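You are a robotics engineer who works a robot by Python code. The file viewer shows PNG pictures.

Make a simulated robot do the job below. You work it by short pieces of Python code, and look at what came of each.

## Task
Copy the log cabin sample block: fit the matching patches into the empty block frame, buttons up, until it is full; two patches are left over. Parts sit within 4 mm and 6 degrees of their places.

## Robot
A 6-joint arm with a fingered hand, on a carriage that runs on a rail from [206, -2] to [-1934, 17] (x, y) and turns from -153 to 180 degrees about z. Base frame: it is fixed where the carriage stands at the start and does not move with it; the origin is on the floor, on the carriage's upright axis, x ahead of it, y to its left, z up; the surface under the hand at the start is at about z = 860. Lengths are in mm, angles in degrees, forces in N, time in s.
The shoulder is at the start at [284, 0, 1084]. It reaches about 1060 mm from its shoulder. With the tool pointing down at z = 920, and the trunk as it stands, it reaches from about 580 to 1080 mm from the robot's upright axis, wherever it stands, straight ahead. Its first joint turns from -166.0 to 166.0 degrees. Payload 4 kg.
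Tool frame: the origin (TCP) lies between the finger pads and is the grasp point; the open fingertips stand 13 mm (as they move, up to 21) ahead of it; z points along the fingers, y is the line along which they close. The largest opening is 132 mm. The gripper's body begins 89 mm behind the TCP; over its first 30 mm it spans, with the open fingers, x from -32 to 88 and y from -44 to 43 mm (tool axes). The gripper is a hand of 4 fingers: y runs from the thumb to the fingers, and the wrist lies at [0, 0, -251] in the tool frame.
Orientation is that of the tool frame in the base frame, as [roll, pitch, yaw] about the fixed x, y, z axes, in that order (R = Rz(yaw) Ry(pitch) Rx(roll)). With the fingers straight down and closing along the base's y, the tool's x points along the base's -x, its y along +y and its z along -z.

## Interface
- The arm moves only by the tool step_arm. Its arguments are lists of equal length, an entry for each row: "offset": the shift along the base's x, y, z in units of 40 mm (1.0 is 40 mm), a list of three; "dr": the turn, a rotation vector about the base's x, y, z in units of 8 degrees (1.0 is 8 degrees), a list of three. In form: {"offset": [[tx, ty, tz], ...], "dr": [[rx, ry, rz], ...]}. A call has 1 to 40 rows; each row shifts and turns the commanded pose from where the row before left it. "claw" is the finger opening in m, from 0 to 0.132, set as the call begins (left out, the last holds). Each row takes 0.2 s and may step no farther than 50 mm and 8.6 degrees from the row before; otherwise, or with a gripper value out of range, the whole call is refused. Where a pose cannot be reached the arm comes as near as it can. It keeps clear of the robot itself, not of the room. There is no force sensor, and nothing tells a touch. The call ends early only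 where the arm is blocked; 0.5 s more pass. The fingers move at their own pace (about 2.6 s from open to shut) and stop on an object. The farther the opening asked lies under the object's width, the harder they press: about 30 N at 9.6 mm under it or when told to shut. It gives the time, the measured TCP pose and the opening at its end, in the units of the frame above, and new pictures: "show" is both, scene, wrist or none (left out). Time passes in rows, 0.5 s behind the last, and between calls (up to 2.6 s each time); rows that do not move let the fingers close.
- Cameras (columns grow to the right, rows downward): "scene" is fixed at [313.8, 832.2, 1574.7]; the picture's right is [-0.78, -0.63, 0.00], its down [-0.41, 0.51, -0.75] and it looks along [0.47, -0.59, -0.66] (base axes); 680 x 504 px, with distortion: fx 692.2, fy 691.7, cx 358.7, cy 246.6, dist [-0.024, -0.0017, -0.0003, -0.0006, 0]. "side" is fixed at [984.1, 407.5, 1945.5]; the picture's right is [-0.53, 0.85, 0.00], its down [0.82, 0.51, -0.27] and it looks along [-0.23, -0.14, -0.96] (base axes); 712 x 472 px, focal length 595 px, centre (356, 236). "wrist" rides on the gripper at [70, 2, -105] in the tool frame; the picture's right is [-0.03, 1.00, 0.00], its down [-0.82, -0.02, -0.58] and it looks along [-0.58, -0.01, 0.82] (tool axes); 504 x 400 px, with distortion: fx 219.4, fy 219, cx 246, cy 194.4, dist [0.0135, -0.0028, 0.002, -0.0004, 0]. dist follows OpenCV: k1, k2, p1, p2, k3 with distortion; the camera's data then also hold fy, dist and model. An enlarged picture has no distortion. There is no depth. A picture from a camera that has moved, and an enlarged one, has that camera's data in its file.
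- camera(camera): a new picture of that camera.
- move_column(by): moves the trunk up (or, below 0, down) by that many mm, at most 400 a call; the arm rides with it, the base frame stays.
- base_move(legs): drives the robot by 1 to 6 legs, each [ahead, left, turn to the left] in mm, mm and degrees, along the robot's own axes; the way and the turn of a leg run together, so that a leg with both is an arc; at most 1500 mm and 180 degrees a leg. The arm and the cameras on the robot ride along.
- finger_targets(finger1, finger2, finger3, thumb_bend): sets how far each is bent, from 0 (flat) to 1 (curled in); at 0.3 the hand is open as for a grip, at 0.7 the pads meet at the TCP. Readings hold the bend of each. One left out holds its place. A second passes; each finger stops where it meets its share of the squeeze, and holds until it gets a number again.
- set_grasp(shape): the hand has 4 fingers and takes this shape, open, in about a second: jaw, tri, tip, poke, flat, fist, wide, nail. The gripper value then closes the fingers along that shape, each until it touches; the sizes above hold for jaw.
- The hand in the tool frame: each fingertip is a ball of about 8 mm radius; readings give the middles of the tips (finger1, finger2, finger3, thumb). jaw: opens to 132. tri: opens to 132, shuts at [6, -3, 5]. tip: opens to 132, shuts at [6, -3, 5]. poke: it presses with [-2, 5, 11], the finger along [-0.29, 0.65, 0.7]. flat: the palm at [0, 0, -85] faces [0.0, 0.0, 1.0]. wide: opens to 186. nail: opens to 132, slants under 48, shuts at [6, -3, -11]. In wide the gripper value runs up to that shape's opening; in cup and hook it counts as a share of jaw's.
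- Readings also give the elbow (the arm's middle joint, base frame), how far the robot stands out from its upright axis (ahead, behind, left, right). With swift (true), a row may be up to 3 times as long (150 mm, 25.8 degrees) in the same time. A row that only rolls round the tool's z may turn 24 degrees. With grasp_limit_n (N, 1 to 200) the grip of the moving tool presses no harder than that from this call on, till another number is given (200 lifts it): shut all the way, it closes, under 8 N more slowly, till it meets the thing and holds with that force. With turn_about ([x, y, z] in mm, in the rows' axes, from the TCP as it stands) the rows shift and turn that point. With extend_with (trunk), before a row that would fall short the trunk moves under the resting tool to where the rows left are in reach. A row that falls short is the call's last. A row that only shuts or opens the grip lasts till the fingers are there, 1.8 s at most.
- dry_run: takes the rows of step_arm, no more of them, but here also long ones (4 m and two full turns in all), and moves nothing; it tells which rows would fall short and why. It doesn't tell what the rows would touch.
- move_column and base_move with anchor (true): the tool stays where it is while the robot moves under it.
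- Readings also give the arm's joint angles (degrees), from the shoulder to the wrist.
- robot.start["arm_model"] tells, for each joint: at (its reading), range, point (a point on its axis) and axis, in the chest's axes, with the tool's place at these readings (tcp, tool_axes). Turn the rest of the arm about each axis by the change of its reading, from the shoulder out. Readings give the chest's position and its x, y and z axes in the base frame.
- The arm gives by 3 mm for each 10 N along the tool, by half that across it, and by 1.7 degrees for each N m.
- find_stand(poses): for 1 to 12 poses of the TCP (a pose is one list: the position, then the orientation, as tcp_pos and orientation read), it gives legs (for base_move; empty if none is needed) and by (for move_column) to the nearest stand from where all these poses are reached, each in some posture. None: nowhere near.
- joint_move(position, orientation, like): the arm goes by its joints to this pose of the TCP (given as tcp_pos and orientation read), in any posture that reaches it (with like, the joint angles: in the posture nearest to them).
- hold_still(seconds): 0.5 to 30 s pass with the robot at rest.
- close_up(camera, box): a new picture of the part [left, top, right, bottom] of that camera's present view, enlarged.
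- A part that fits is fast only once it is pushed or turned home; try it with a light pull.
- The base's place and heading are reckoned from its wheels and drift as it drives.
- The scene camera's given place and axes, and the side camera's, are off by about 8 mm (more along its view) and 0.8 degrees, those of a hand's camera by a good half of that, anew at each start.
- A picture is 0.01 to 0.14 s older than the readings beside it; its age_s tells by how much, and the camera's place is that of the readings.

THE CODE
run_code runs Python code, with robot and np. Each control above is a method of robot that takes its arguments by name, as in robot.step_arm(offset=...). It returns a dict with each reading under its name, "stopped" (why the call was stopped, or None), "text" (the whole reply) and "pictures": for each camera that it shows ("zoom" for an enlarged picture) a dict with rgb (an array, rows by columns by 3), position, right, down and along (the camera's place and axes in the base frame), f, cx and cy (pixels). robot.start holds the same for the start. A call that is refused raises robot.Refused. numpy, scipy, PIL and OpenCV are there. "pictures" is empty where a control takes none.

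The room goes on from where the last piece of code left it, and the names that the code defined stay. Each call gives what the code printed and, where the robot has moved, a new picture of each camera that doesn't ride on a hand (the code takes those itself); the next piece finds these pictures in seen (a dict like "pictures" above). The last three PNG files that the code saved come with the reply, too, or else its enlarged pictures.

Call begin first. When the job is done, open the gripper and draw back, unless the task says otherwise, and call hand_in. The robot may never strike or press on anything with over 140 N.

Request:
begin()

```text
The code runs in /workdir/runs/start0.
t: 0.0
tcp_pos: [613.8, 117.7, 1106.8]
orientation: [-180.0, 0.0, 180.0]
width: 131.8
shape: jaw
bend: [0.3, 0.3, 0.3, 0.3]
fingertips: [[17.9, 74.0, 4.8], [-17.8, 74.1, 5.1], [-18.6, -74.4, 5.2], [18.4, -73.8, 4.8]]
joint angles: [-19.5, -5.0, 0.0, 124.8, 0.0, 60.2, -70.5]
elbow: [286.4, -1.9, 1513.2]
trunk travel left (down, up): [-400.0, 228.0]
robot x, y, heading: [-0.1, 3.0, 0.1]
stands out: [670.0, 2166.0, 248.0, 237.0]
chest position: [282.8, 0.5, 1084.2]
chest axes: [[1.0, 0.0, 0.0], [0.0, 1.0, 0.0], [0.0, 0.0, 1.0]]
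at 0 s; pictures: scene, side
```

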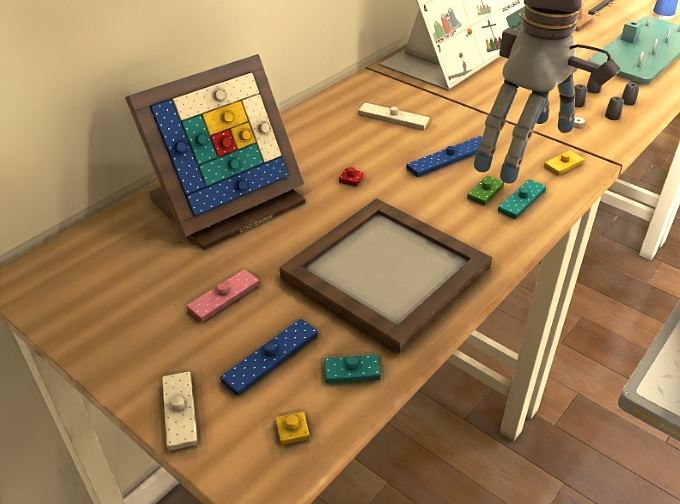

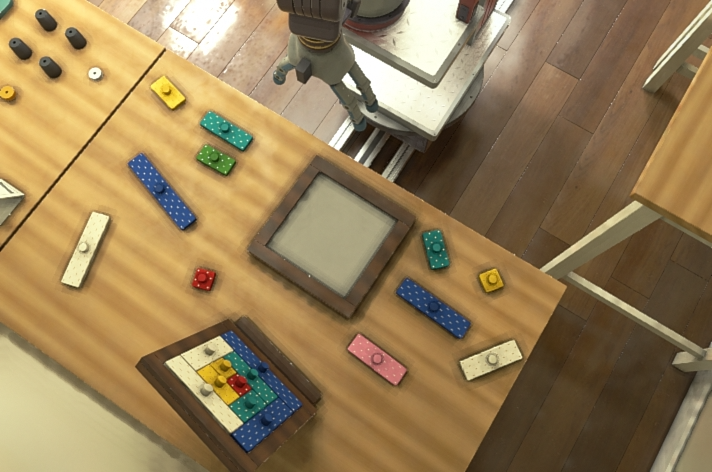

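```python
import numpy as np, cv2
from PIL import Image
s=robot.start
print(s.keys())
for k,v in s.items():
    if k not in('pictures','text'): print(k,v)
for k,p in s['pictures'].items():
    print(k,{a:b for a,b in p.items() if a!='rgb'})
z=robot.close_up(camera='scene',box=[110,40,330,260])
print({a:b for a,b in z['pictures']['zoom'].items() if a!='rgb'})
Image.fromarray(z['pictures']['zoom']['rgb']).save('a.png')
z=robot.close_up(camera='side',box=[220,130,440,340])
Image.fromarray(z['pictures']['zoom']['rgb']).save('b.png')
w=robot.camera(camera='wrist')
print({a:b for a,b in w['pictures']['wrist'].items() if a!='rgb'})
Image.fromarray(w['pictures']['wrist']['rgb']).save('c.png')
```

```text
dict_keys(['stopped', 'text', 't', 'tcp_pos', 'orientation', 'width', 'shape', 'bend', 'fingertips', 'joint angles', 'elbow', 'trunk travel left (down, up)', 'robot x, y, heading', 'stands out', 'chest position', 'chest axes', 'pictures', 'arm_model'])
stopped None
t 0.0
tcp_pos [613.8, 117.7, 1106.8]
orientation [-180.0, 0.0, 180.0]
width 131.8
shape jaw
bend [0.3, 0.3, 0.3, 0.3]
fingertips [[17.9, 74.0, 4.8], [-17.8, 74.1, 5.1], [-18.6, -74.4, 5.2], [18.4, -73.8, 4.8]]
joint angles [-19.5, -5.0, 0.0, 124.8, 0.0, 60.2, -70.5]
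elbow [286.4, -1.9, 1513.2]
trunk travel left (down, up) [-400.0, 228.0]
robot x, y, heading [-0.1, 3.0, 0.1]
stands out [670.0, 2166.0, 248.0, 237.0]
chest position [282.8, 0.5, 1084.2]
chest axes [[1.0, 0.0, 0.0], [0.0, 1.0, 0.0], [0.0, 0.0, 1.0]]
arm_model {'at': [-19.52, -4.97, 0.0, 124.8, -0.01, 60.17, -70.48], 'range': [[-164.0, 164.0], [-84.0, 118.0], [0.0, 0.0], [2.0, 147.0], [-164.0, 164.0], [-115.0, 115.0], [-172.0, 172.0]], 'point': [[0.0, 0.0, -162.5], [0.0, 0.0, 0.0], [-10.4, -3.7, 126.7], [3.0, 1.1, 425.9], [120.2, 42.6, 400.8], [329.2, 116.7, 273.6], [329.2, 116.7, 203.6]], 'axis': [[0.0, 0.0, -1.0], [-0.3341, 0.9425, 0.0], [0.0, 0.0, 0.0], [-0.3341, 0.9425, 0.0], [0.8176, 0.2898, -0.4975], [-0.3341, 0.9425, -0.0001], [0.0, -0.0001, -1.0]], 'slides': [False, False, False, False, False, False, False], 'tcp': [329.2, 116.7, 22.2], 'tool_axes': [[-1.0, 0.0, 0.0], [0.0, 1.0, -0.0001], [0.0, -0.0001, -1.0]]}
scene {'position': array([ 313.8,  832.2, 1574.7]), 'right': array([-0.7773, -0.6291,  0.    ]), 'down': array([-0.4134,  0.5107, -0.7538]), 'along': array([ 0.4743, -0.586 , -0.6571]), 'f': 692.2, 'cx': 358.7, 'cy': 246.6, 'fy': 691.7, 'dist': array([-0.024 , -0.0017, -0.0003, -0.0006,  0.    ]), 'model': 'radial', 'age_s': 0.103}
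wrist {'position': array([ 543.9,  118.8, 1212.6]), 'right': array([ 2.470e-02,  9.997e-01, -6.000e-04]), 'down': array([ 0.8163, -0.0198,  0.5774]), 'along': array([ 0.5772, -0.0148, -0.8164]), 'f': 219.4, 'cx': 246.0, 'cy': 194.4, 'fy': 219.0, 'dist': array([ 0.0135, -0.0028,  0.002 , -0.0004,  0.    ]), 'model': 'radial', 'age_s': 0.095}
side {'position': array([ 984.1,  407.5, 1945.5]), 'right': array([-0.5288,  0.8488,  0.    ]), 'down': array([ 0.8169,  0.5089, -0.2715]), 'along': array([-0.2304, -0.1436, -0.9624]), 'f': 594.7, 'cx': 356.0, 'cy': 236.0, 'age_s': 0.101}
{'position': array([ 313.8,  832.2, 1574.7]), 'right': array([-0.7773, -0.6291,  0.    ]), 'down': array([-0.4134,  0.5107, -0.7538]), 'along': array([ 0.4743, -0.586 , -0.6571]), 'f': 1586.5, 'cx': 659.1, 'cy': 475.9, 'age_s': 0.103}
{'position': array([ 543.9,  118.8, 1212.6]), 'right': array([ 2.470e-02,  9.997e-01, -6.000e-04]), 'down': array([ 0.8163, -0.0198,  0.5774]), 'along': array([ 0.5772, -0.0148, -0.8164]), 'f': 219.4, 'cx': 246.0, 'cy': 194.4, 'fy': 219.0, 'dist': array([ 0.0135, -0.0028,  0.002 , -0.0004,  0.    ]), 'model': 'radial', 'age_s': 0.095}
at 0 s; pictures: a.png, b.png, c.png
```

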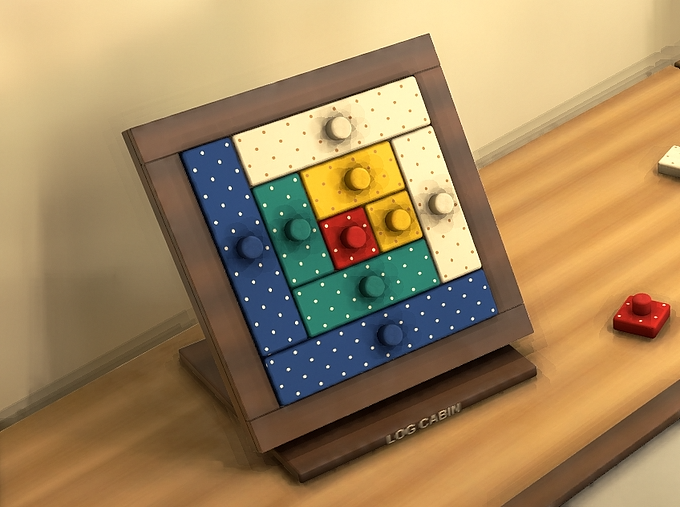

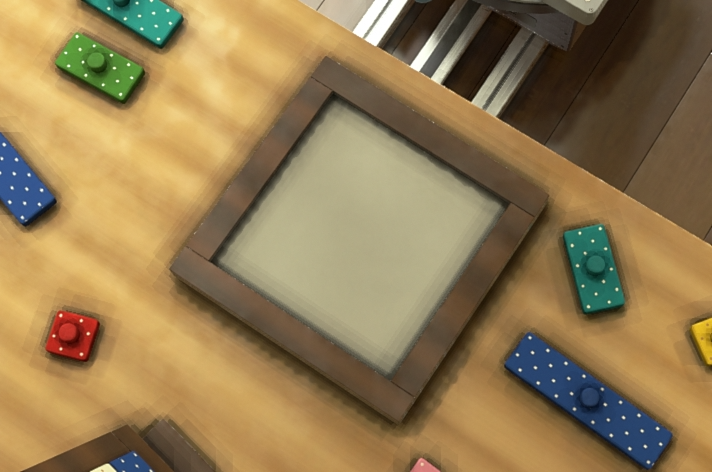

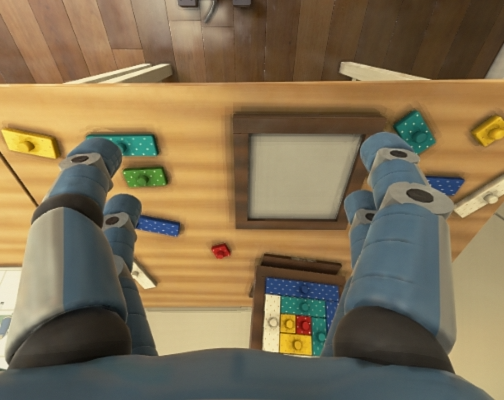

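```python
from scipy.spatial.transform import Rotation as Rot
def proj(p,X):
    X=np.asarray(X,float); d=X-p['position']
    x=d@p['right']; y=d@p['down']; z=d@p['along']
    x=x/z;y=y/z
    if 'dist' in p and p['dist'] is not None:
        k1,k2,p1,p2,k3=p['dist']; r2=x*x+y*y
        rad=1+k1*r2+k2*r2*r2+k3*r2**3
        x,y=x*rad+2*p1*x*y+p2*(r2+2*x*x), y*rad+p1*(r2+2*y*y)+2*p2*x*y
    return np.stack([p['cx']+p['f']*x,p['cy']+p.get('fy',p['f'])*y],-1)
def ray(p,uv):
    uv=np.asarray(uv,float)
    K=np.array([[p['f'],0,p['cx']],[0,p.get('fy',p['f']),p['cy']],[0,0,1]])
    n=cv2.undistortPoints(uv.reshape(-1,1,2),K,np.array(p.get('dist',np.zeros(5)),float)).reshape(-1,2)
    d=n[:,:1]*p['right']+n[:,1:]*p['down']+p['along']
    return (d/np.linalg.norm(d,axis=1,keepdims=True)).reshape(uv.shape[:-1]+(3,))
def hit(p,uv,z):
    d=ray(p,uv); t=(z-p['position'][2])/d[...,2]
    return p['position']+d*t[...,None]
def tri(obs):
    A=np.zeros((3,3));b=np.zeros(3)
    for p,uv in obs:
        d=ray(p,uv);M=np.eye(3)-np.outer(d,d);A+=M;b+=M@p['position']
    X=np.linalg.solve(A,b)
    return X,[np.round(proj(p,X)-uv,1) for p,uv in obs]
def top(p,x0,x1,y0,y1,z,sc=1.0,grid=None):
    # picture: up=+x, left=+y
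    xs=x1-(np.arange(int((x1-x0)*sc)))/sc; ys=y1-(np.arange(int((y1-y0)*sc)))/sc
    X,Y=np.meshgrid(xs,ys,indexing='ij')
    uv=proj(p,np.stack([X,Y,np.full_like(X,z)],-1)).astype(np.float32)
    im=cv2.remap(p['rgb'],uv[...,0],uv[...,1],cv2.INTER_CUBIC)
    if grid:
        for x in np.arange(np.ceil(x0/grid)*grid,x1,grid):
            r=int(round((x1-x)*sc)); cv2.line(im,(0,r),(8,r),(255,0,0),1); cv2.putText(im,str(int(x)),(10,r+4),0,0.4,(255,0,0),1)
        for y in np.arange(np.ceil(y0/grid)*grid,y1,grid):
            c=int(round((y1-y)*sc)); cv2.line(im,(c,0),(c,8),(255,0,0),1); cv2.putText(im,str(int(y)),(c-12,20),0,0.4,(255,0,0),1)
    return im
def save(im,n): Image.fromarray(im).save(n)
S0=s['pictures']
save(top(S0['side'],500,1150,-250,720,870,1.2,50),'a.png')
save(top(S0['scene'],500,1150,-250,720,870,1.2,50),'b.png')
save(top(S0['wrist'],500,1150,-250,720,870,1.2,50),'c.png')
```

```text
at 0 s; pictures: a.png, b.png, c.png
```

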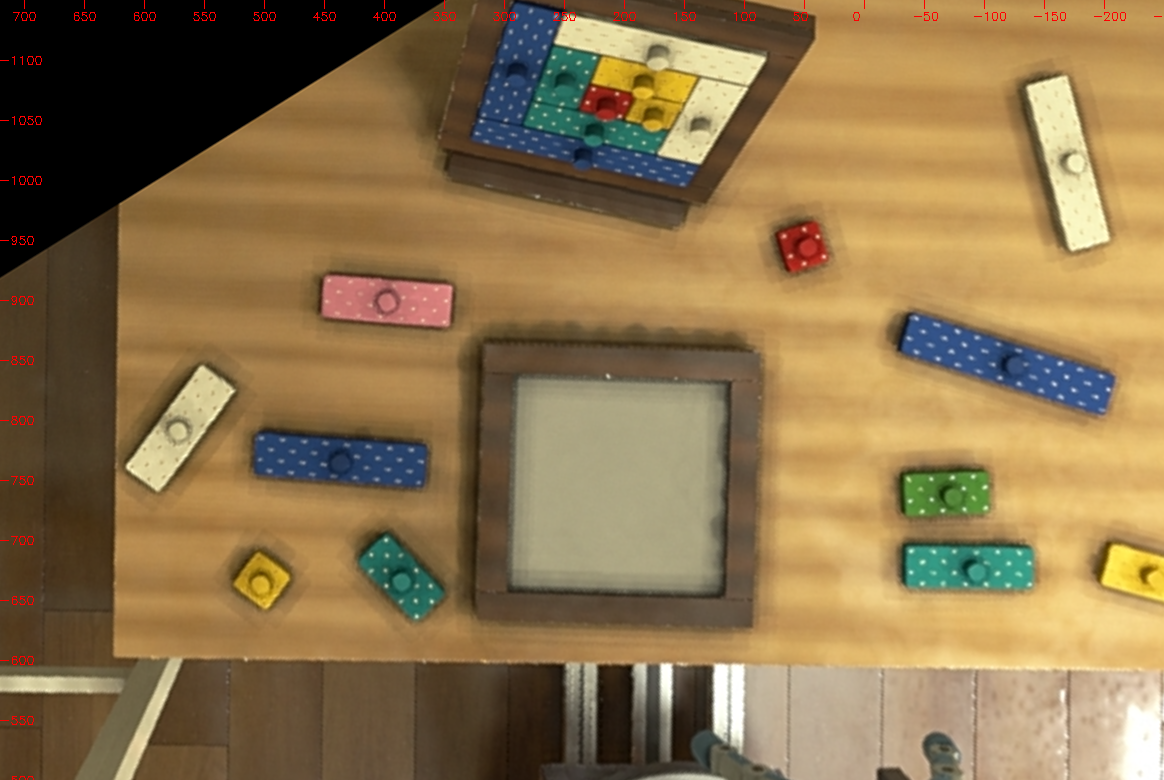

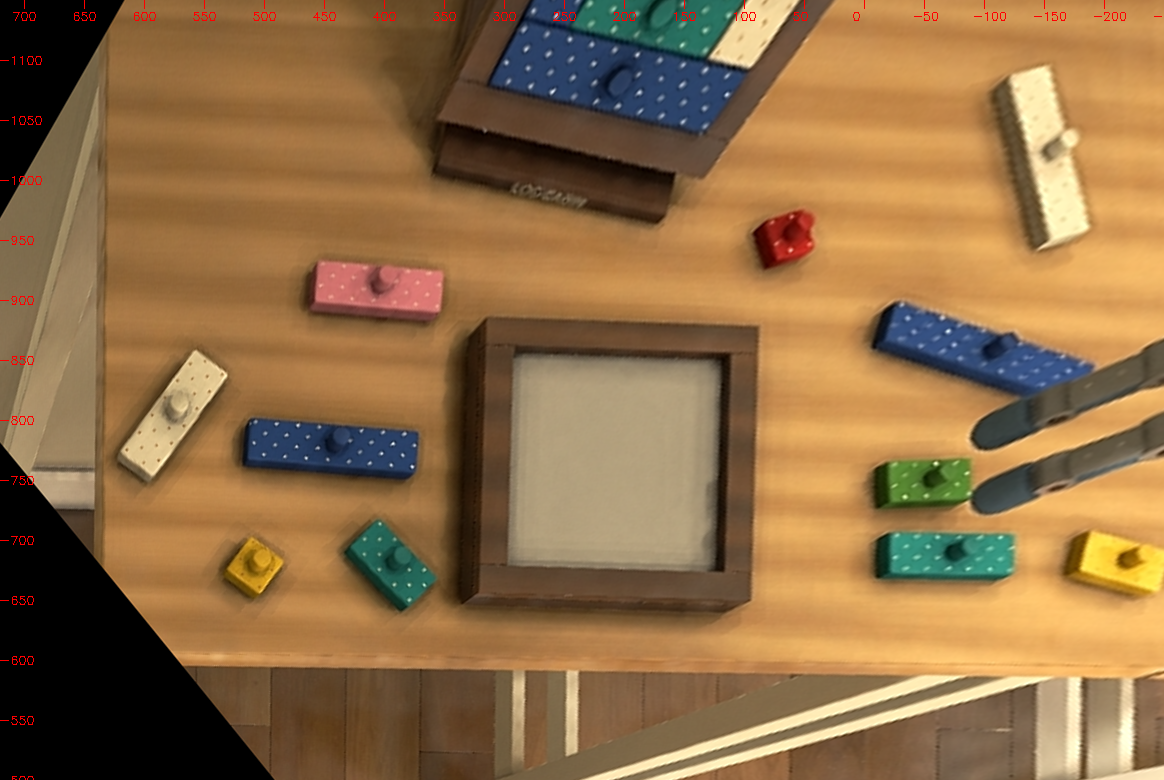

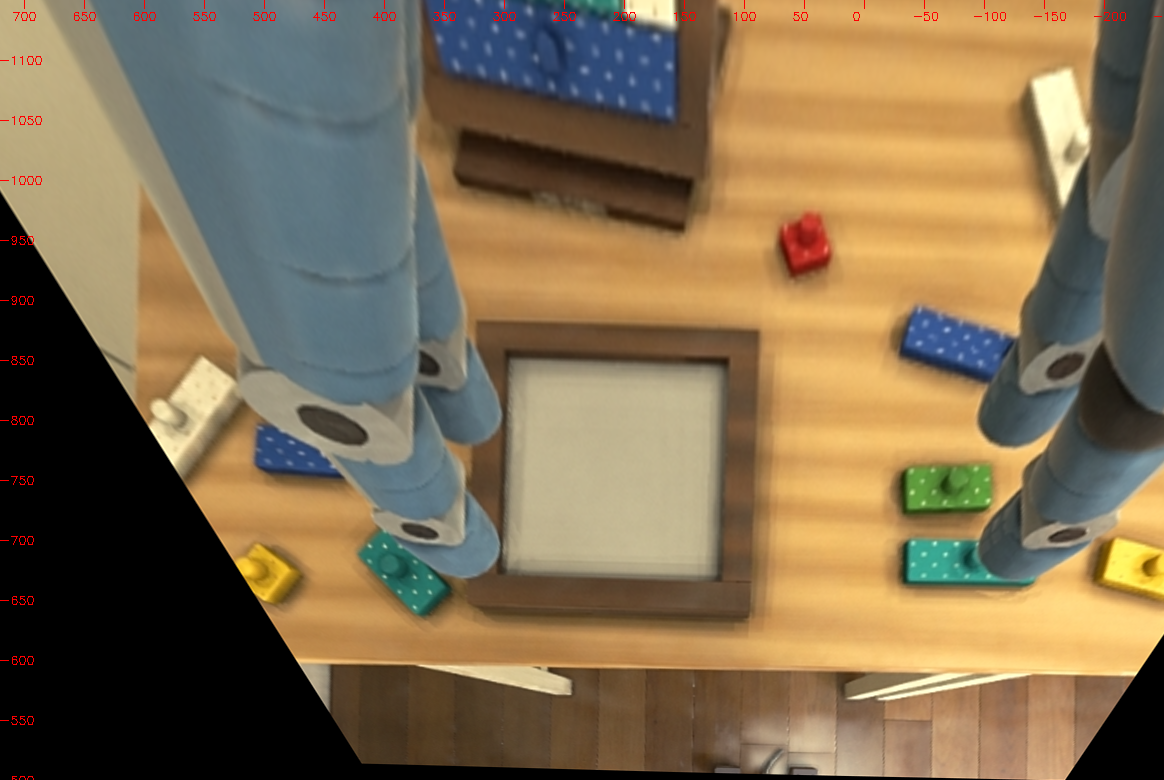

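```python
def zoom(cam,box):
    return robot.close_up(camera=cam,box=[int(round(b)) for b in box])['pictures']['zoom']
z1=zoom('scene',[260,320,400,460]); save(z1['rgb'],'a.png')
z2=zoom('scene',[400,200,510,310]); save(z2['rgb'],'b.png')
r=robot.set_grasp(shape='tip'); print(r['text'])
for c in (0.06,0.03,0.016):
    r=robot.step_arm(offset=[[0,0,0]]*8,dr=[[0,0,0]]*8,claw=c); print(c,r['width'],r['fingertips'],r['bend'],r['tcp_pos'])
w=robot.camera(camera='wrist')['pictures']['wrist']; save(w['rgb'],'c.png')
```

```text
t: 0.9
tcp_pos: [613.8, 117.7, 1106.8]
orientation: [-180.0, 0.0, 180.0]
width: 131.8
shape: tip
bend: [0.3, 0.3, 0.3, 0.3]
fingertips: [[17.9, 74.0, 4.8], [-17.8, 74.1, 5.1], [-18.6, -74.4, 5.2], [18.4, -73.8, 4.8]]
joint angles: [-19.5, -5.0, 0.0, 124.8, 0.0, 60.2, -70.5]
elbow: [286.4, -1.9, 1513.2]
trunk travel left (down, up): [-400.0, 228.0]
robot x, y, heading: [-0.1, 3.0, 0.1]
stands out: [670.0, 2166.0, 248.0, 238.0]
chest position: [282.8, 0.5, 1084.2]
chest axes: [[1.0, 0.0, 0.0], [0.0, 1.0, 0.0], [0.0, 0.0, 1.0]]
0.06 59.5 [[17.9, 38.0, 5.3], [-17.6, 37.8, 4.3], [-17.9, -38.2, 5.2], [18.9, -37.2, 5.1]] [0.52, 0.52, 0.52, 0.52] [613.8, 117.7, 1106.8]
0.03 30.3 [[18.5, 23.6, 4.7], [-18.2, 23.5, 5.2], [-18.5, -23.5, 4.6], [17.9, -23.5, 4.9]] [0.61, 0.61, 0.61, 0.61] [613.7, 117.7, 1106.8]
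0.016 15.9 [[17.5, 15.9, 4.7], [-17.6, 15.5, 5.1], [-17.7, -16.4, 5.2], [17.3, -15.7, 4.6]] [0.65, 0.65, 0.65, 0.66] [613.7, 117.7, 1106.8]
at 9 s; pictures: scene, side, a.png, b.png, c.png
```

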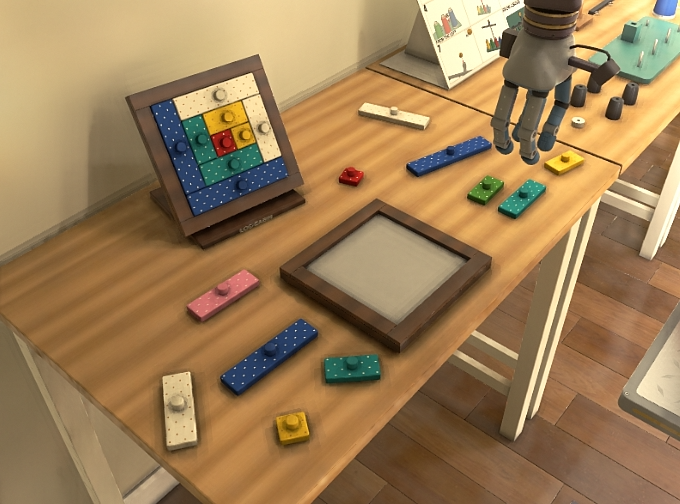

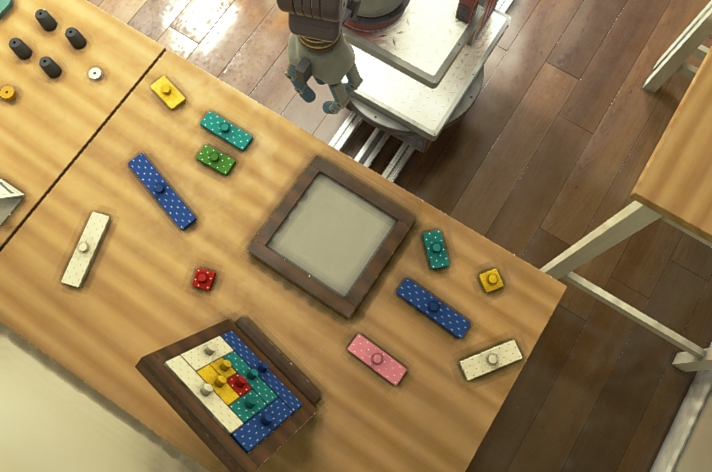

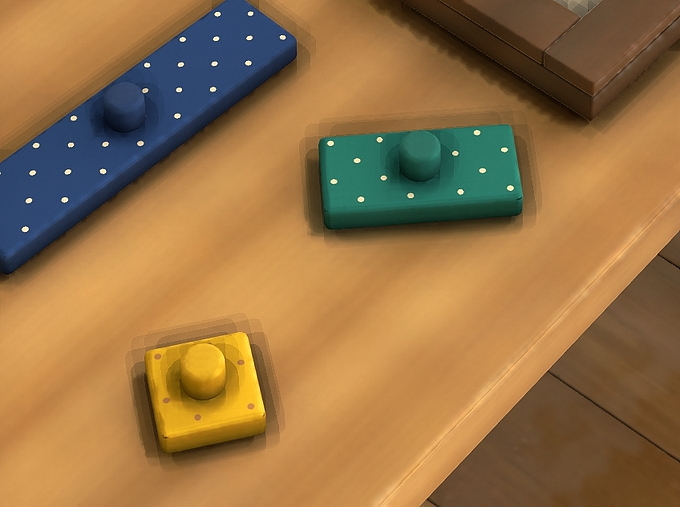

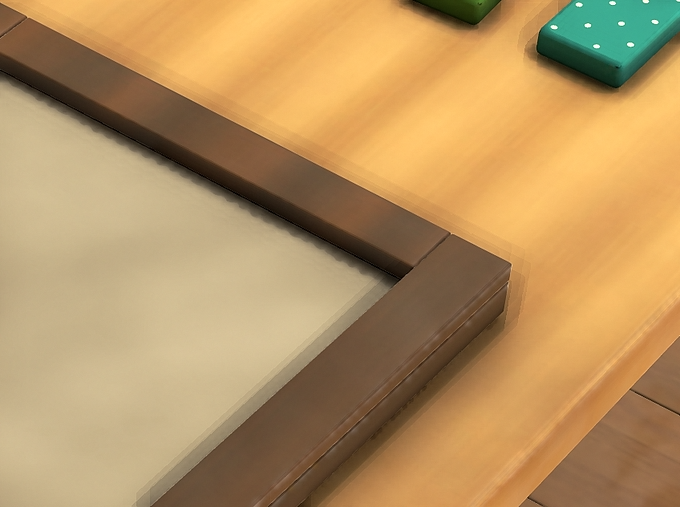

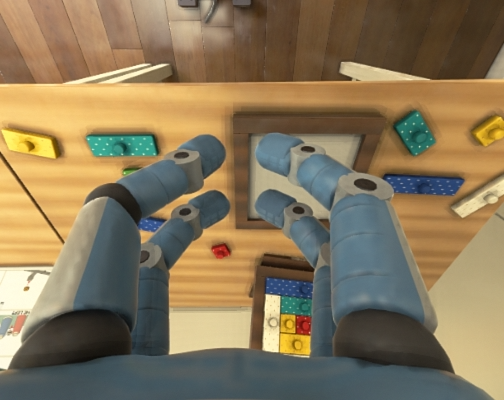

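```python
def tile(ims,cols=2):
    h=max(i.shape[0] for i in ims);w=max(i.shape[1] for i in ims)
    rows=(len(ims)+cols-1)//cols
    o=np.zeros((rows*h,cols*w,3),np.uint8)
    for k,i in enumerate(ims): o[k//cols*h:k//cols*h+i.shape[0],k%cols*w:k%cols*w+i.shape[1]]=i
    return o
ims=[];ims2=[]
def snap():
    ims.append(zoom('wrist',[130,100,370,290])['rgb']); ims2.append(zoom('scene',[470,60,610,180])['rgb'])
snap()
r=robot.finger_targets(finger2=0.0,finger3=0.0); print(r['width'],r['fingertips'],r['bend'],r['shape'])
r=robot.hold_still(seconds=2); print(r['width'],r['fingertips'],r['bend'],r['shape'])
snap()
r=robot.set_grasp(shape='nail')
for c in (0.05,0.03,0.016):
    r=robot.step_arm(offset=[[0,0,0]]*8,dr=[[0,0,0]]*8,claw=c); print(c,r['width'],r['fingertips'],r['bend'],r['tcp_pos'])
    if c<0.04: snap()
save(tile(ims),'a.png');save(tile(ims2),'b.png')
```

```text
16.6 [[17.5, 15.9, 4.7], [-18.4, 71.8, 3.3], [-18.3, -71.8, 2.5], [17.8, -16.3, 5.0]] [0.65, 0.32, 0.32, 0.66] fingers
16.7 [[17.5, 15.9, 4.7], [-18.2, 104.1, -12.5], [-18.3, -104.7, -13.0], [17.9, -16.0, 4.8]] [0.65, 0.0, 0.0, 0.66] fingers
0.05 49.6 [[18.3, 32.8, -10.2], [-18.0, 32.9, -10.8], [-17.6, -33.3, -10.1], [17.9, -33.3, -8.9]] [0.58, 0.58, 0.58, 0.41] [613.7, 117.7, 1106.8]
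0.03 29.0 [[17.8, 23.4, -10.9], [-16.8, 22.1, -11.1], [-18.6, -21.2, -11.2], [18.3, -22.7, -11.6]] [0.66, 0.66, 0.66, 0.5] [613.8, 117.7, 1106.8]
0.016 15.1 [[18.1, 16.4, -11.3], [-17.9, 16.1, -11.8], [-17.8, -16.0, -11.2], [17.7, -16.0, -10.5]] [0.71, 0.71, 0.71, 0.55] [613.8, 117.7, 1106.8]
at 22 s; pictures: scene, side, a.png, b.png
```

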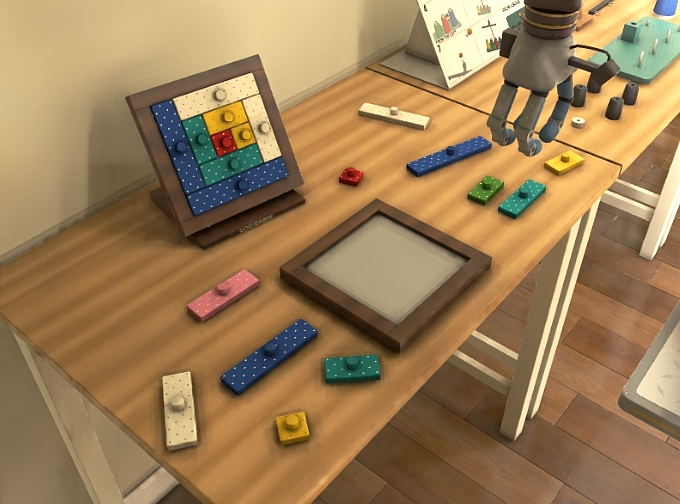

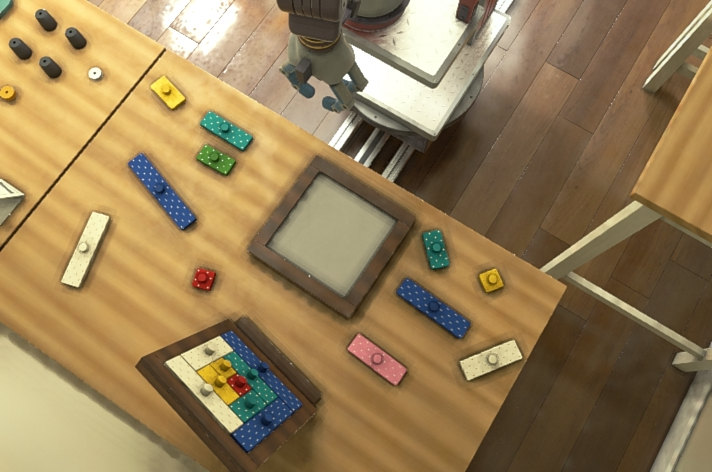

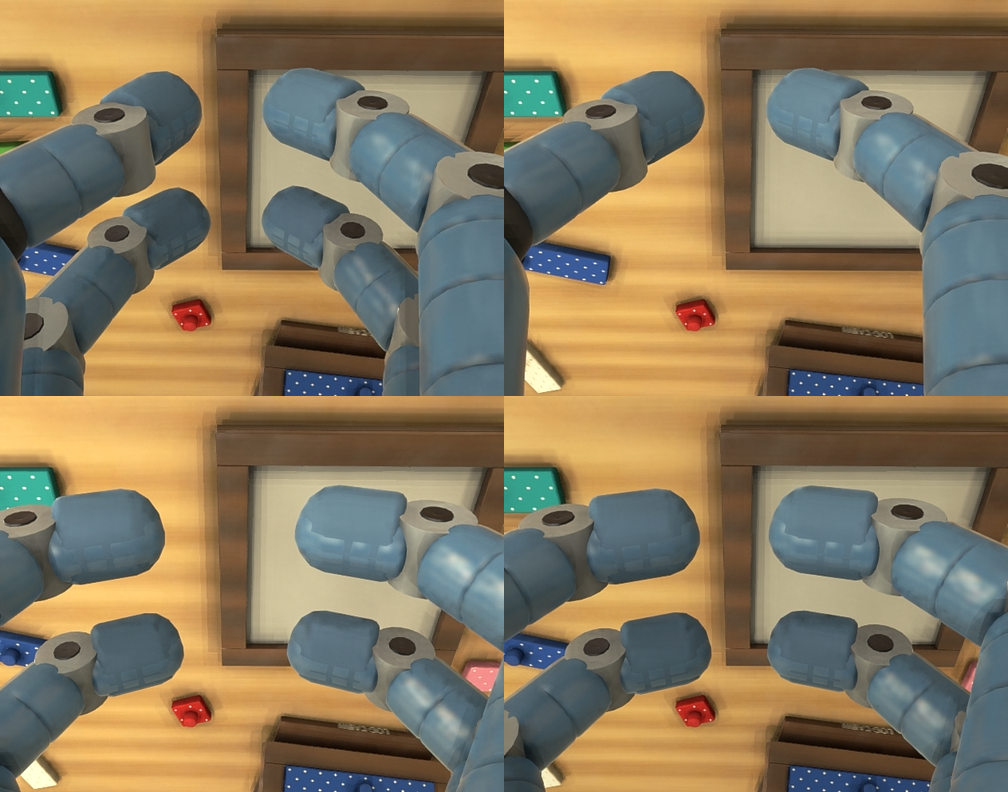

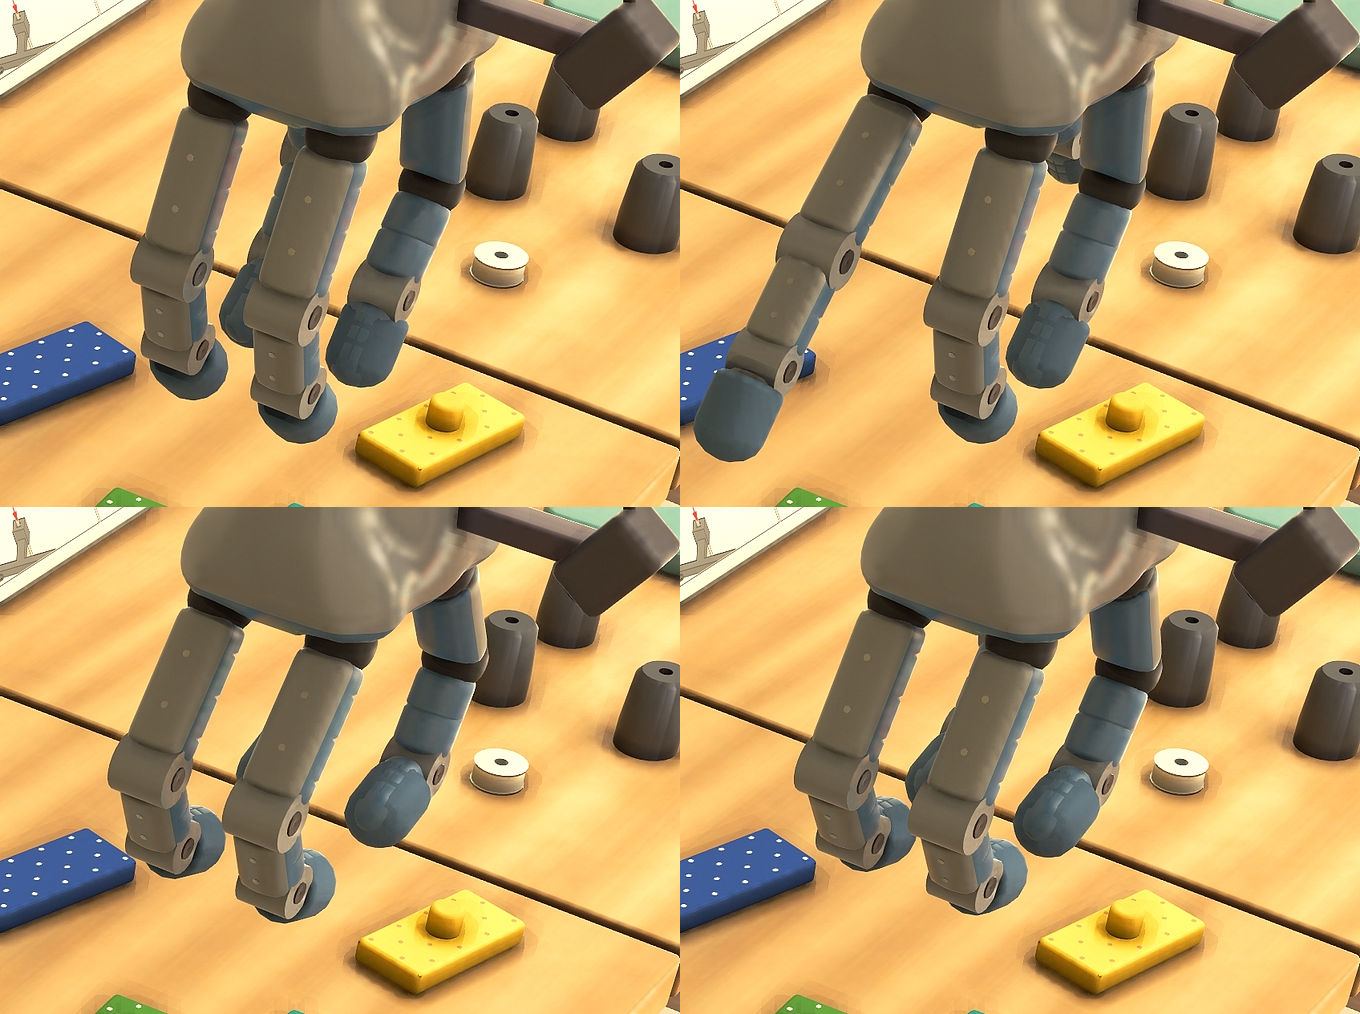

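```python
R0=np.diag([-1.,1,-1])
def Rz(a): return Rot.from_euler('z',a,degrees=True).as_matrix()
def Ry(a): return Rot.from_euler('y',a,degrees=True).as_matrix()
def Rx(a): return Rot.from_euler('x',a,degrees=True).as_matrix()
def ori(psi,tilt=0,roll=0): return Rz(psi)@Ry(tilt)@Rx(roll)@R0   # tilt>0: camera looks more steeply down
def Rof(r): return Rot.from_euler('xyz',r['orientation'],degrees=True).as_matrix()
st={'p':np.array(r['tcp_pos']),'R':R0.copy(),'r':r}
def rows(p,R,p0=None,Rs=None,step=30,astep=7,ease=True):
    p0=st['p'] if p0 is None else p0; Rs=st['R'] if Rs is None else Rs
    d=np.asarray(p,float)-p0; rv=np.degrees(Rot.from_matrix(R@Rs.T).as_rotvec())
    n=max(1,int(np.ceil(max(np.linalg.norm(d)/step,np.linalg.norm(rv)/astep))))
    w=np.ones(n)
    if ease and n>=2: w=np.r_[0.33,0.67,np.ones(n-2) if n>2 else [],0.67,0.33]
    w=w/w.sum()
    return [list(map(float,d*k/40)) for k in w],[list(map(float,rv*k/8)) for k in w]
def go(p,R=None,step=30,astep=7,settle=1,verbose=True,**kw):
    R=st['R'] if R is None else R
    o,d=rows(p,R,step=step,astep=astep)
    o+= [[0,0,0]]*settle; d+=[[0,0,0]]*settle
    for i in range(0,len(o),40):
        r=robot.step_arm(offset=o[i:i+40],dr=d[i:i+40],**kw)
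        if r['stopped']: break
    st['p']=np.array(p,float);st['R']=R;st['r']=r
    e=np.array(r['tcp_pos'])-st['p']; ea=np.degrees(Rot.from_matrix(Rof(r)@R.T).as_rotvec())
    if verbose or r['stopped']: print('at',r['tcp_pos'],'err',e.round(1),ea.round(1),'w',r['width'],'stop',r['stopped'])
    if r['stopped']:
        st['p']=np.array(r['tcp_pos']);st['R']=Rof(r); raise RuntimeError(r['text'])
    return r
def fing(**kw):
    r=robot.finger_targets(**kw); st['r']=r; return r
robot.set_grasp(shape='tip')
r=fing(finger1=0.1,finger2=0.0,finger3=0.0,thumb_bend=0.1); r=robot.hold_still(seconds=2); print(r['fingertips'],r['bend'])
r=go([760,205,1000],ori(0)); print(r['joint angles'],r['fingertips'])
w=robot.camera(camera='wrist'); print(w['text'][:600]); w=w['pictures']['wrist']; save(w['rgb'],'a.png')
z=zoom('wrist',[130,20,370,210]); save(z['rgb'],'b.png'); print({a:b for a,b in z.items() if a!='rgb'},z['rgb'].shape)
```

```text
[[18.1, 94.8, -6.6], [-18.2, 102.7, -13.2], [-17.5, -102.9, -12.5], [17.7, -93.5, -7.2]] [0.09, 0.01, 0.01, 0.08]
at [759.6, 202.8, 998.9] err [-0.4 -2.2 -1.1] [-0.  0. -0.] w 173.8 stop None
[-23.1, 22.9, 0.0, 106.7, 0.0, 50.5, -66.8] [[18.1, 94.8, -6.6], [-18.2, 102.7, -13.2], [-17.5, -102.9, -12.5], [17.7, -93.5, -7.2]]
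taken
{'position': array([ 690.3,  205.1, 1105.1]), 'right': array([ 2.450e-02,  9.997e-01, -3.000e-04]), 'down': array([ 0.8156, -0.0198,  0.5783]), 'along': array([ 0.5781, -0.0143, -0.8158]), 'f': 456.8, 'cx': 243.4, 'cy': 362.9, 'age_s': 0.102} (396, 504, 3)
at 28 s; pictures: scene, side, a.png, b.png
```

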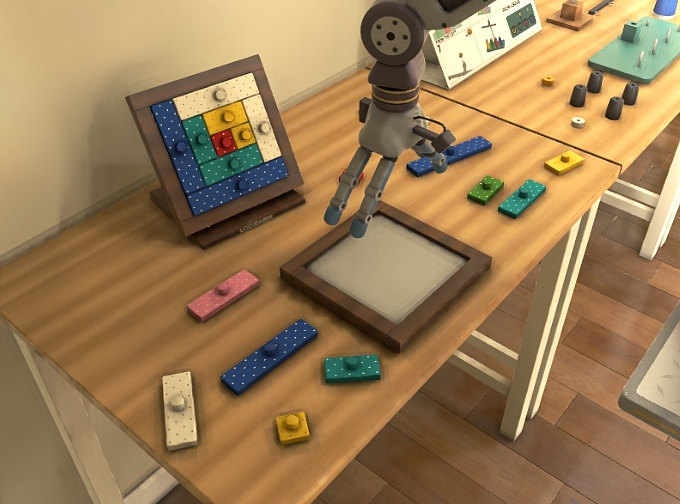

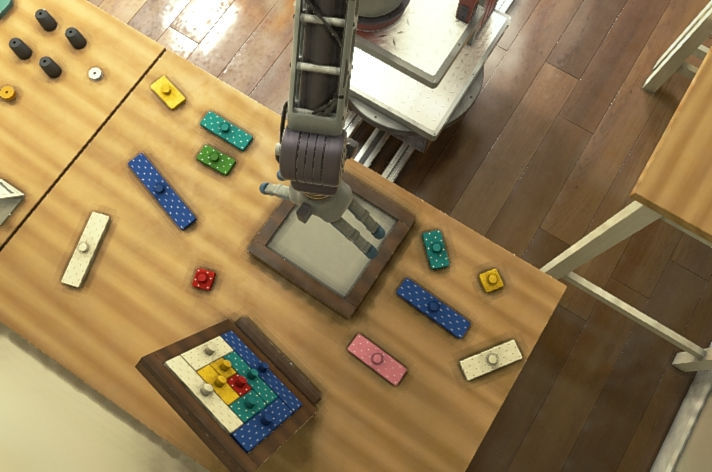

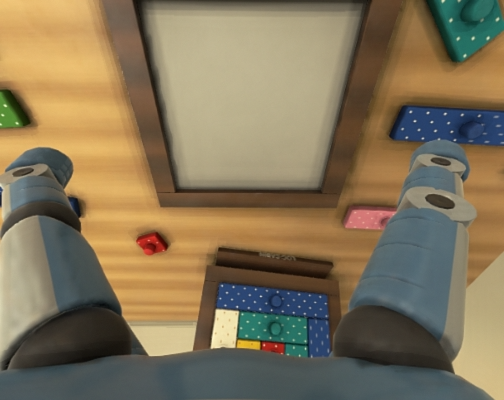

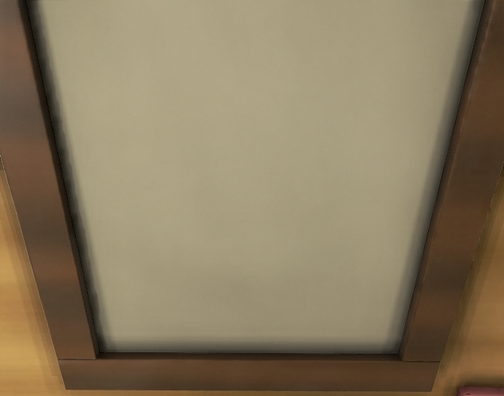

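```python
def rest(t=0.5):
    r=robot.hold_still(seconds=t); st['r']=r; return r
for i in range(3):
    r=rest(); w=robot.camera(camera='wrist')['pictures']['wrist']; print(r['tcp_pos'],r['orientation'],w['position'],r['robot x, y, heading'],r['chest position'])
W0=S0['wrist']
tc_nom=R0.T@(W0['position']-np.array(s['tcp_pos'])); Rc_nom=R0.T@np.stack([W0['right'],W0['down'],W0['along']],1)
U,_,Vt=np.linalg.svd(Rc_nom);Rc_nom=U@Vt
print(tc_nom,Rc_nom)
def wcam(p,R):
    c=dict(W0);M=R@Rc_nom
    c.update(position=np.asarray(p)+R@tc_nom,right=M[:,0],down=M[:,1],along=M[:,2]);c.pop('rgb');return c
def boxfor(c,pts,W,H,minw):
    uv=proj(c,pts);lo=uv.min(0);hi=uv.max(0);m=(lo+hi)/2
    w=max(hi[0]-lo[0],(hi[1]-lo[1])*W/H,minw); w=min(w,W); h=w*H/W
    l=np.clip(m[0]-w/2,0,W-w);t=np.clip(m[1]-h/2,0,H-h)
    return [l,t,l+w,t+h]
def wzoom(pts):
    r=st['r'];c=wcam(r['tcp_pos'],Rof(r))
    z=zoom('wrist',boxfor(c,pts,504,400,84)); z['r']=r; return z
def sq(x,y,hx,hy,z=872): return np.array([[x+a*hx,y+b*hy,z] for a in(-1,1) for b in(-1,1)])
cal=[]
tgt=np.array([775,437,872.])
for psi,tilt,dist,off in [(0,0,210,(0,0)),(0,25,200,(0,0)),(50,10,210,(0,0)),(-50,0,210,(0,0)),(-90,20,190,(0,0)),(-90,0,260,(0,0))]:
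    R=ori(psi,tilt)
    # target along tool-frame ray passing from camera through (18,0,30)
    d=np.array([18,0,30.])-tc_nom;d/=np.linalg.norm(d)
    p=tgt-R@(tc_nom+d*dist)
    print(psi,tilt,p.round(0), [ (p+R@np.array(q))[2].round(0) for q in ([18,95,2],[-18,103,-5],[100,0,-100])])
```

```text
[759.7, 202.8, 998.9] [-180.0, 0.0, 180.0] [ 690.4  205.1 1105. ] [-0.1, 3.0, 0.1] [282.8, 0.5, 1084.2]
[759.7, 202.8, 998.9] [-180.0, 0.0, 180.0] [ 690.3  205.  1105. ] [-0.1, 3.0, 0.1] [282.8, 0.5, 1084.2]
[759.7, 202.8, 998.9] [-180.0, 0.0, 180.0] [ 690.3  205.  1105. ] [-0.1, 3.0, 0.1] [282.8, 0.5, 1084.2]
[  69.9    1.1 -105.8] [[-2.47049537e-02 -8.16226500e-01 -5.77203574e-01]
 [ 9.99694590e-01 -1.98092469e-02 -1.47756818e-02]
 [ 6.26334917e-04 -5.77392323e-01  8.16466602e-01]]
0 0 [770. 437. 962.] [np.float64(960.0), np.float64(967.0), np.float64(1062.0)]
0 25 [808. 437. 946.] [np.float64(952.0), np.float64(943.0), np.float64(1079.0)]
50 10 [782. 446. 962.] [np.float64(963.0), np.float64(964.0), np.float64(1078.0)]
-50 0 [772. 441. 962.] [np.float64(960.0), np.float64(967.0), np.float64(1062.0)]
-90 20 [775. 411. 939.] [np.float64(943.0), np.float64(937.0), np.float64(1067.0)]
-90 0 [ 776.  460. 1009.] [np.float64(1007.0), np.float64(1014.0), np.float64(1109.0)]
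at 30 s; pictures: scene, side
```

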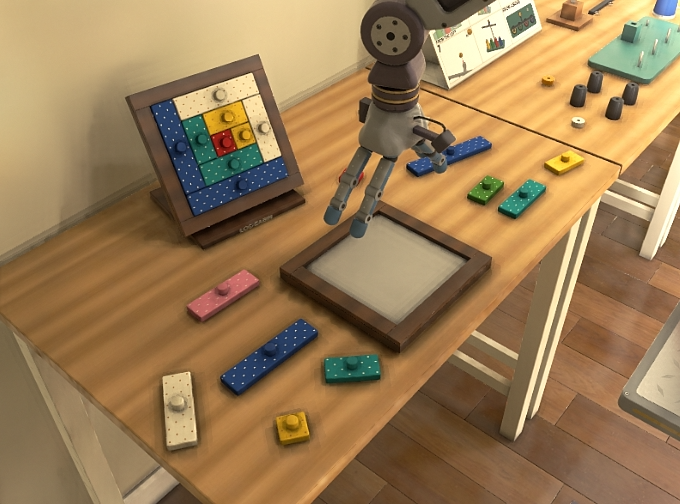

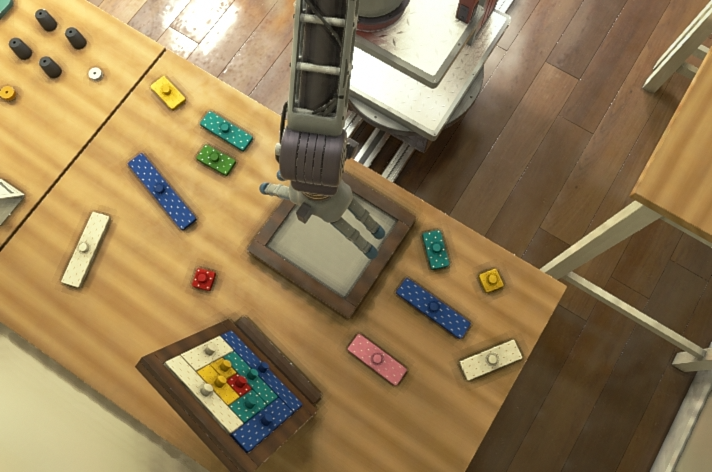

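```python
cal=[]
for psi,tilt,dist in [(0,0,210),(0,25,210),(50,10,210),(-50,0,210),(-90,20,200),(-90,0,260)]:
    R=ori(psi,tilt)
    d=np.array([18,0,30.])-tc_nom;d/=np.linalg.norm(d)
    p=tgt-R@(tc_nom+d*dist)
    go(p,R); rest()
    z=wzoom(sq(775,437,25,78)); z2=wzoom(sq(675,385,38,38)); 
    full=robot.camera(camera='wrist')['pictures']['wrist']
    cal.append(dict(z=z,z2=z2,full=full,cmd=(p,R),r=st['r']))
    print('   cam-derived',(z['position']-R@tc_nom-p).round(1),st['r']['joint angles'])
save(tile([c['z']['rgb'] for c in cal],3),'a.png');save(tile([c['z2']['rgb'] for c in cal],3),'b.png')
save(tile([top(c['z'],735,815,350,525,872,4) for c in cal],2),'c.png')
```

```text
at [768.4, 434.6, 960.4] err [-1.5 -2.9 -2. ] [-0.  0. -0.] w 173.6 stop None
   cam-derived [-0.9 -0.3 -2.6] [-41.9, 41.5, 0.0, 80.2, 0.0, 58.2, -48.1]
at [807.6, 437.3, 955.2] err [-1.  -0.2 -0.8] [ 0.2 -0.1 -0.1] w 173.6 stop None
   cam-derived [-0.7  1.1 -1.4] [-34.8, 62.1, 0.0, 43.7, 13.9, 94.9, -56.6]
at [778.3, 443.9, 962.3] err [-3.2 -1.6  0.4] [ 0.1  0.2 -0.2] w 173.6 stop None
   cam-derived [-1.8 -0.4  1.2] [-42.3, 49.8, 0.0, 64.3, -1.2, 75.9, -97.2]
at [771.2, 440.3, 962.2] err [-0.9 -0.9 -0.2] [-0.2  0.1 -0.1] w 173.6 stop None
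   cam-derived [ 2.4 -0.8 -1.6] [-42.1, 42.3, 0.0, 78.7, 0.0, 59.3, 2.1]
at [774.5, 409.3, 946.4] err [-0.9 -1.4 -2.2] [0.  0.  0.2] w 173.6 stop None
   cam-derived [ 1.7 -0.3 -2.6] [-33.4, 36.0, 0.0, 95.7, 26.4, 40.1, 14.0]
at [775.7, 458.5, 1009.3] err [-0.2 -1.4  0.2] [ 0.3 -0.1 -0. ] w 173.6 stop None
   cam-derived [ 0.1 -1.6 -0.2] [-43.0, 41.6, 0.0, 72.1, 0.2, 66.0, 42.9]
at 47 s; pictures: scene, side, a.png, b.png, c.png
```

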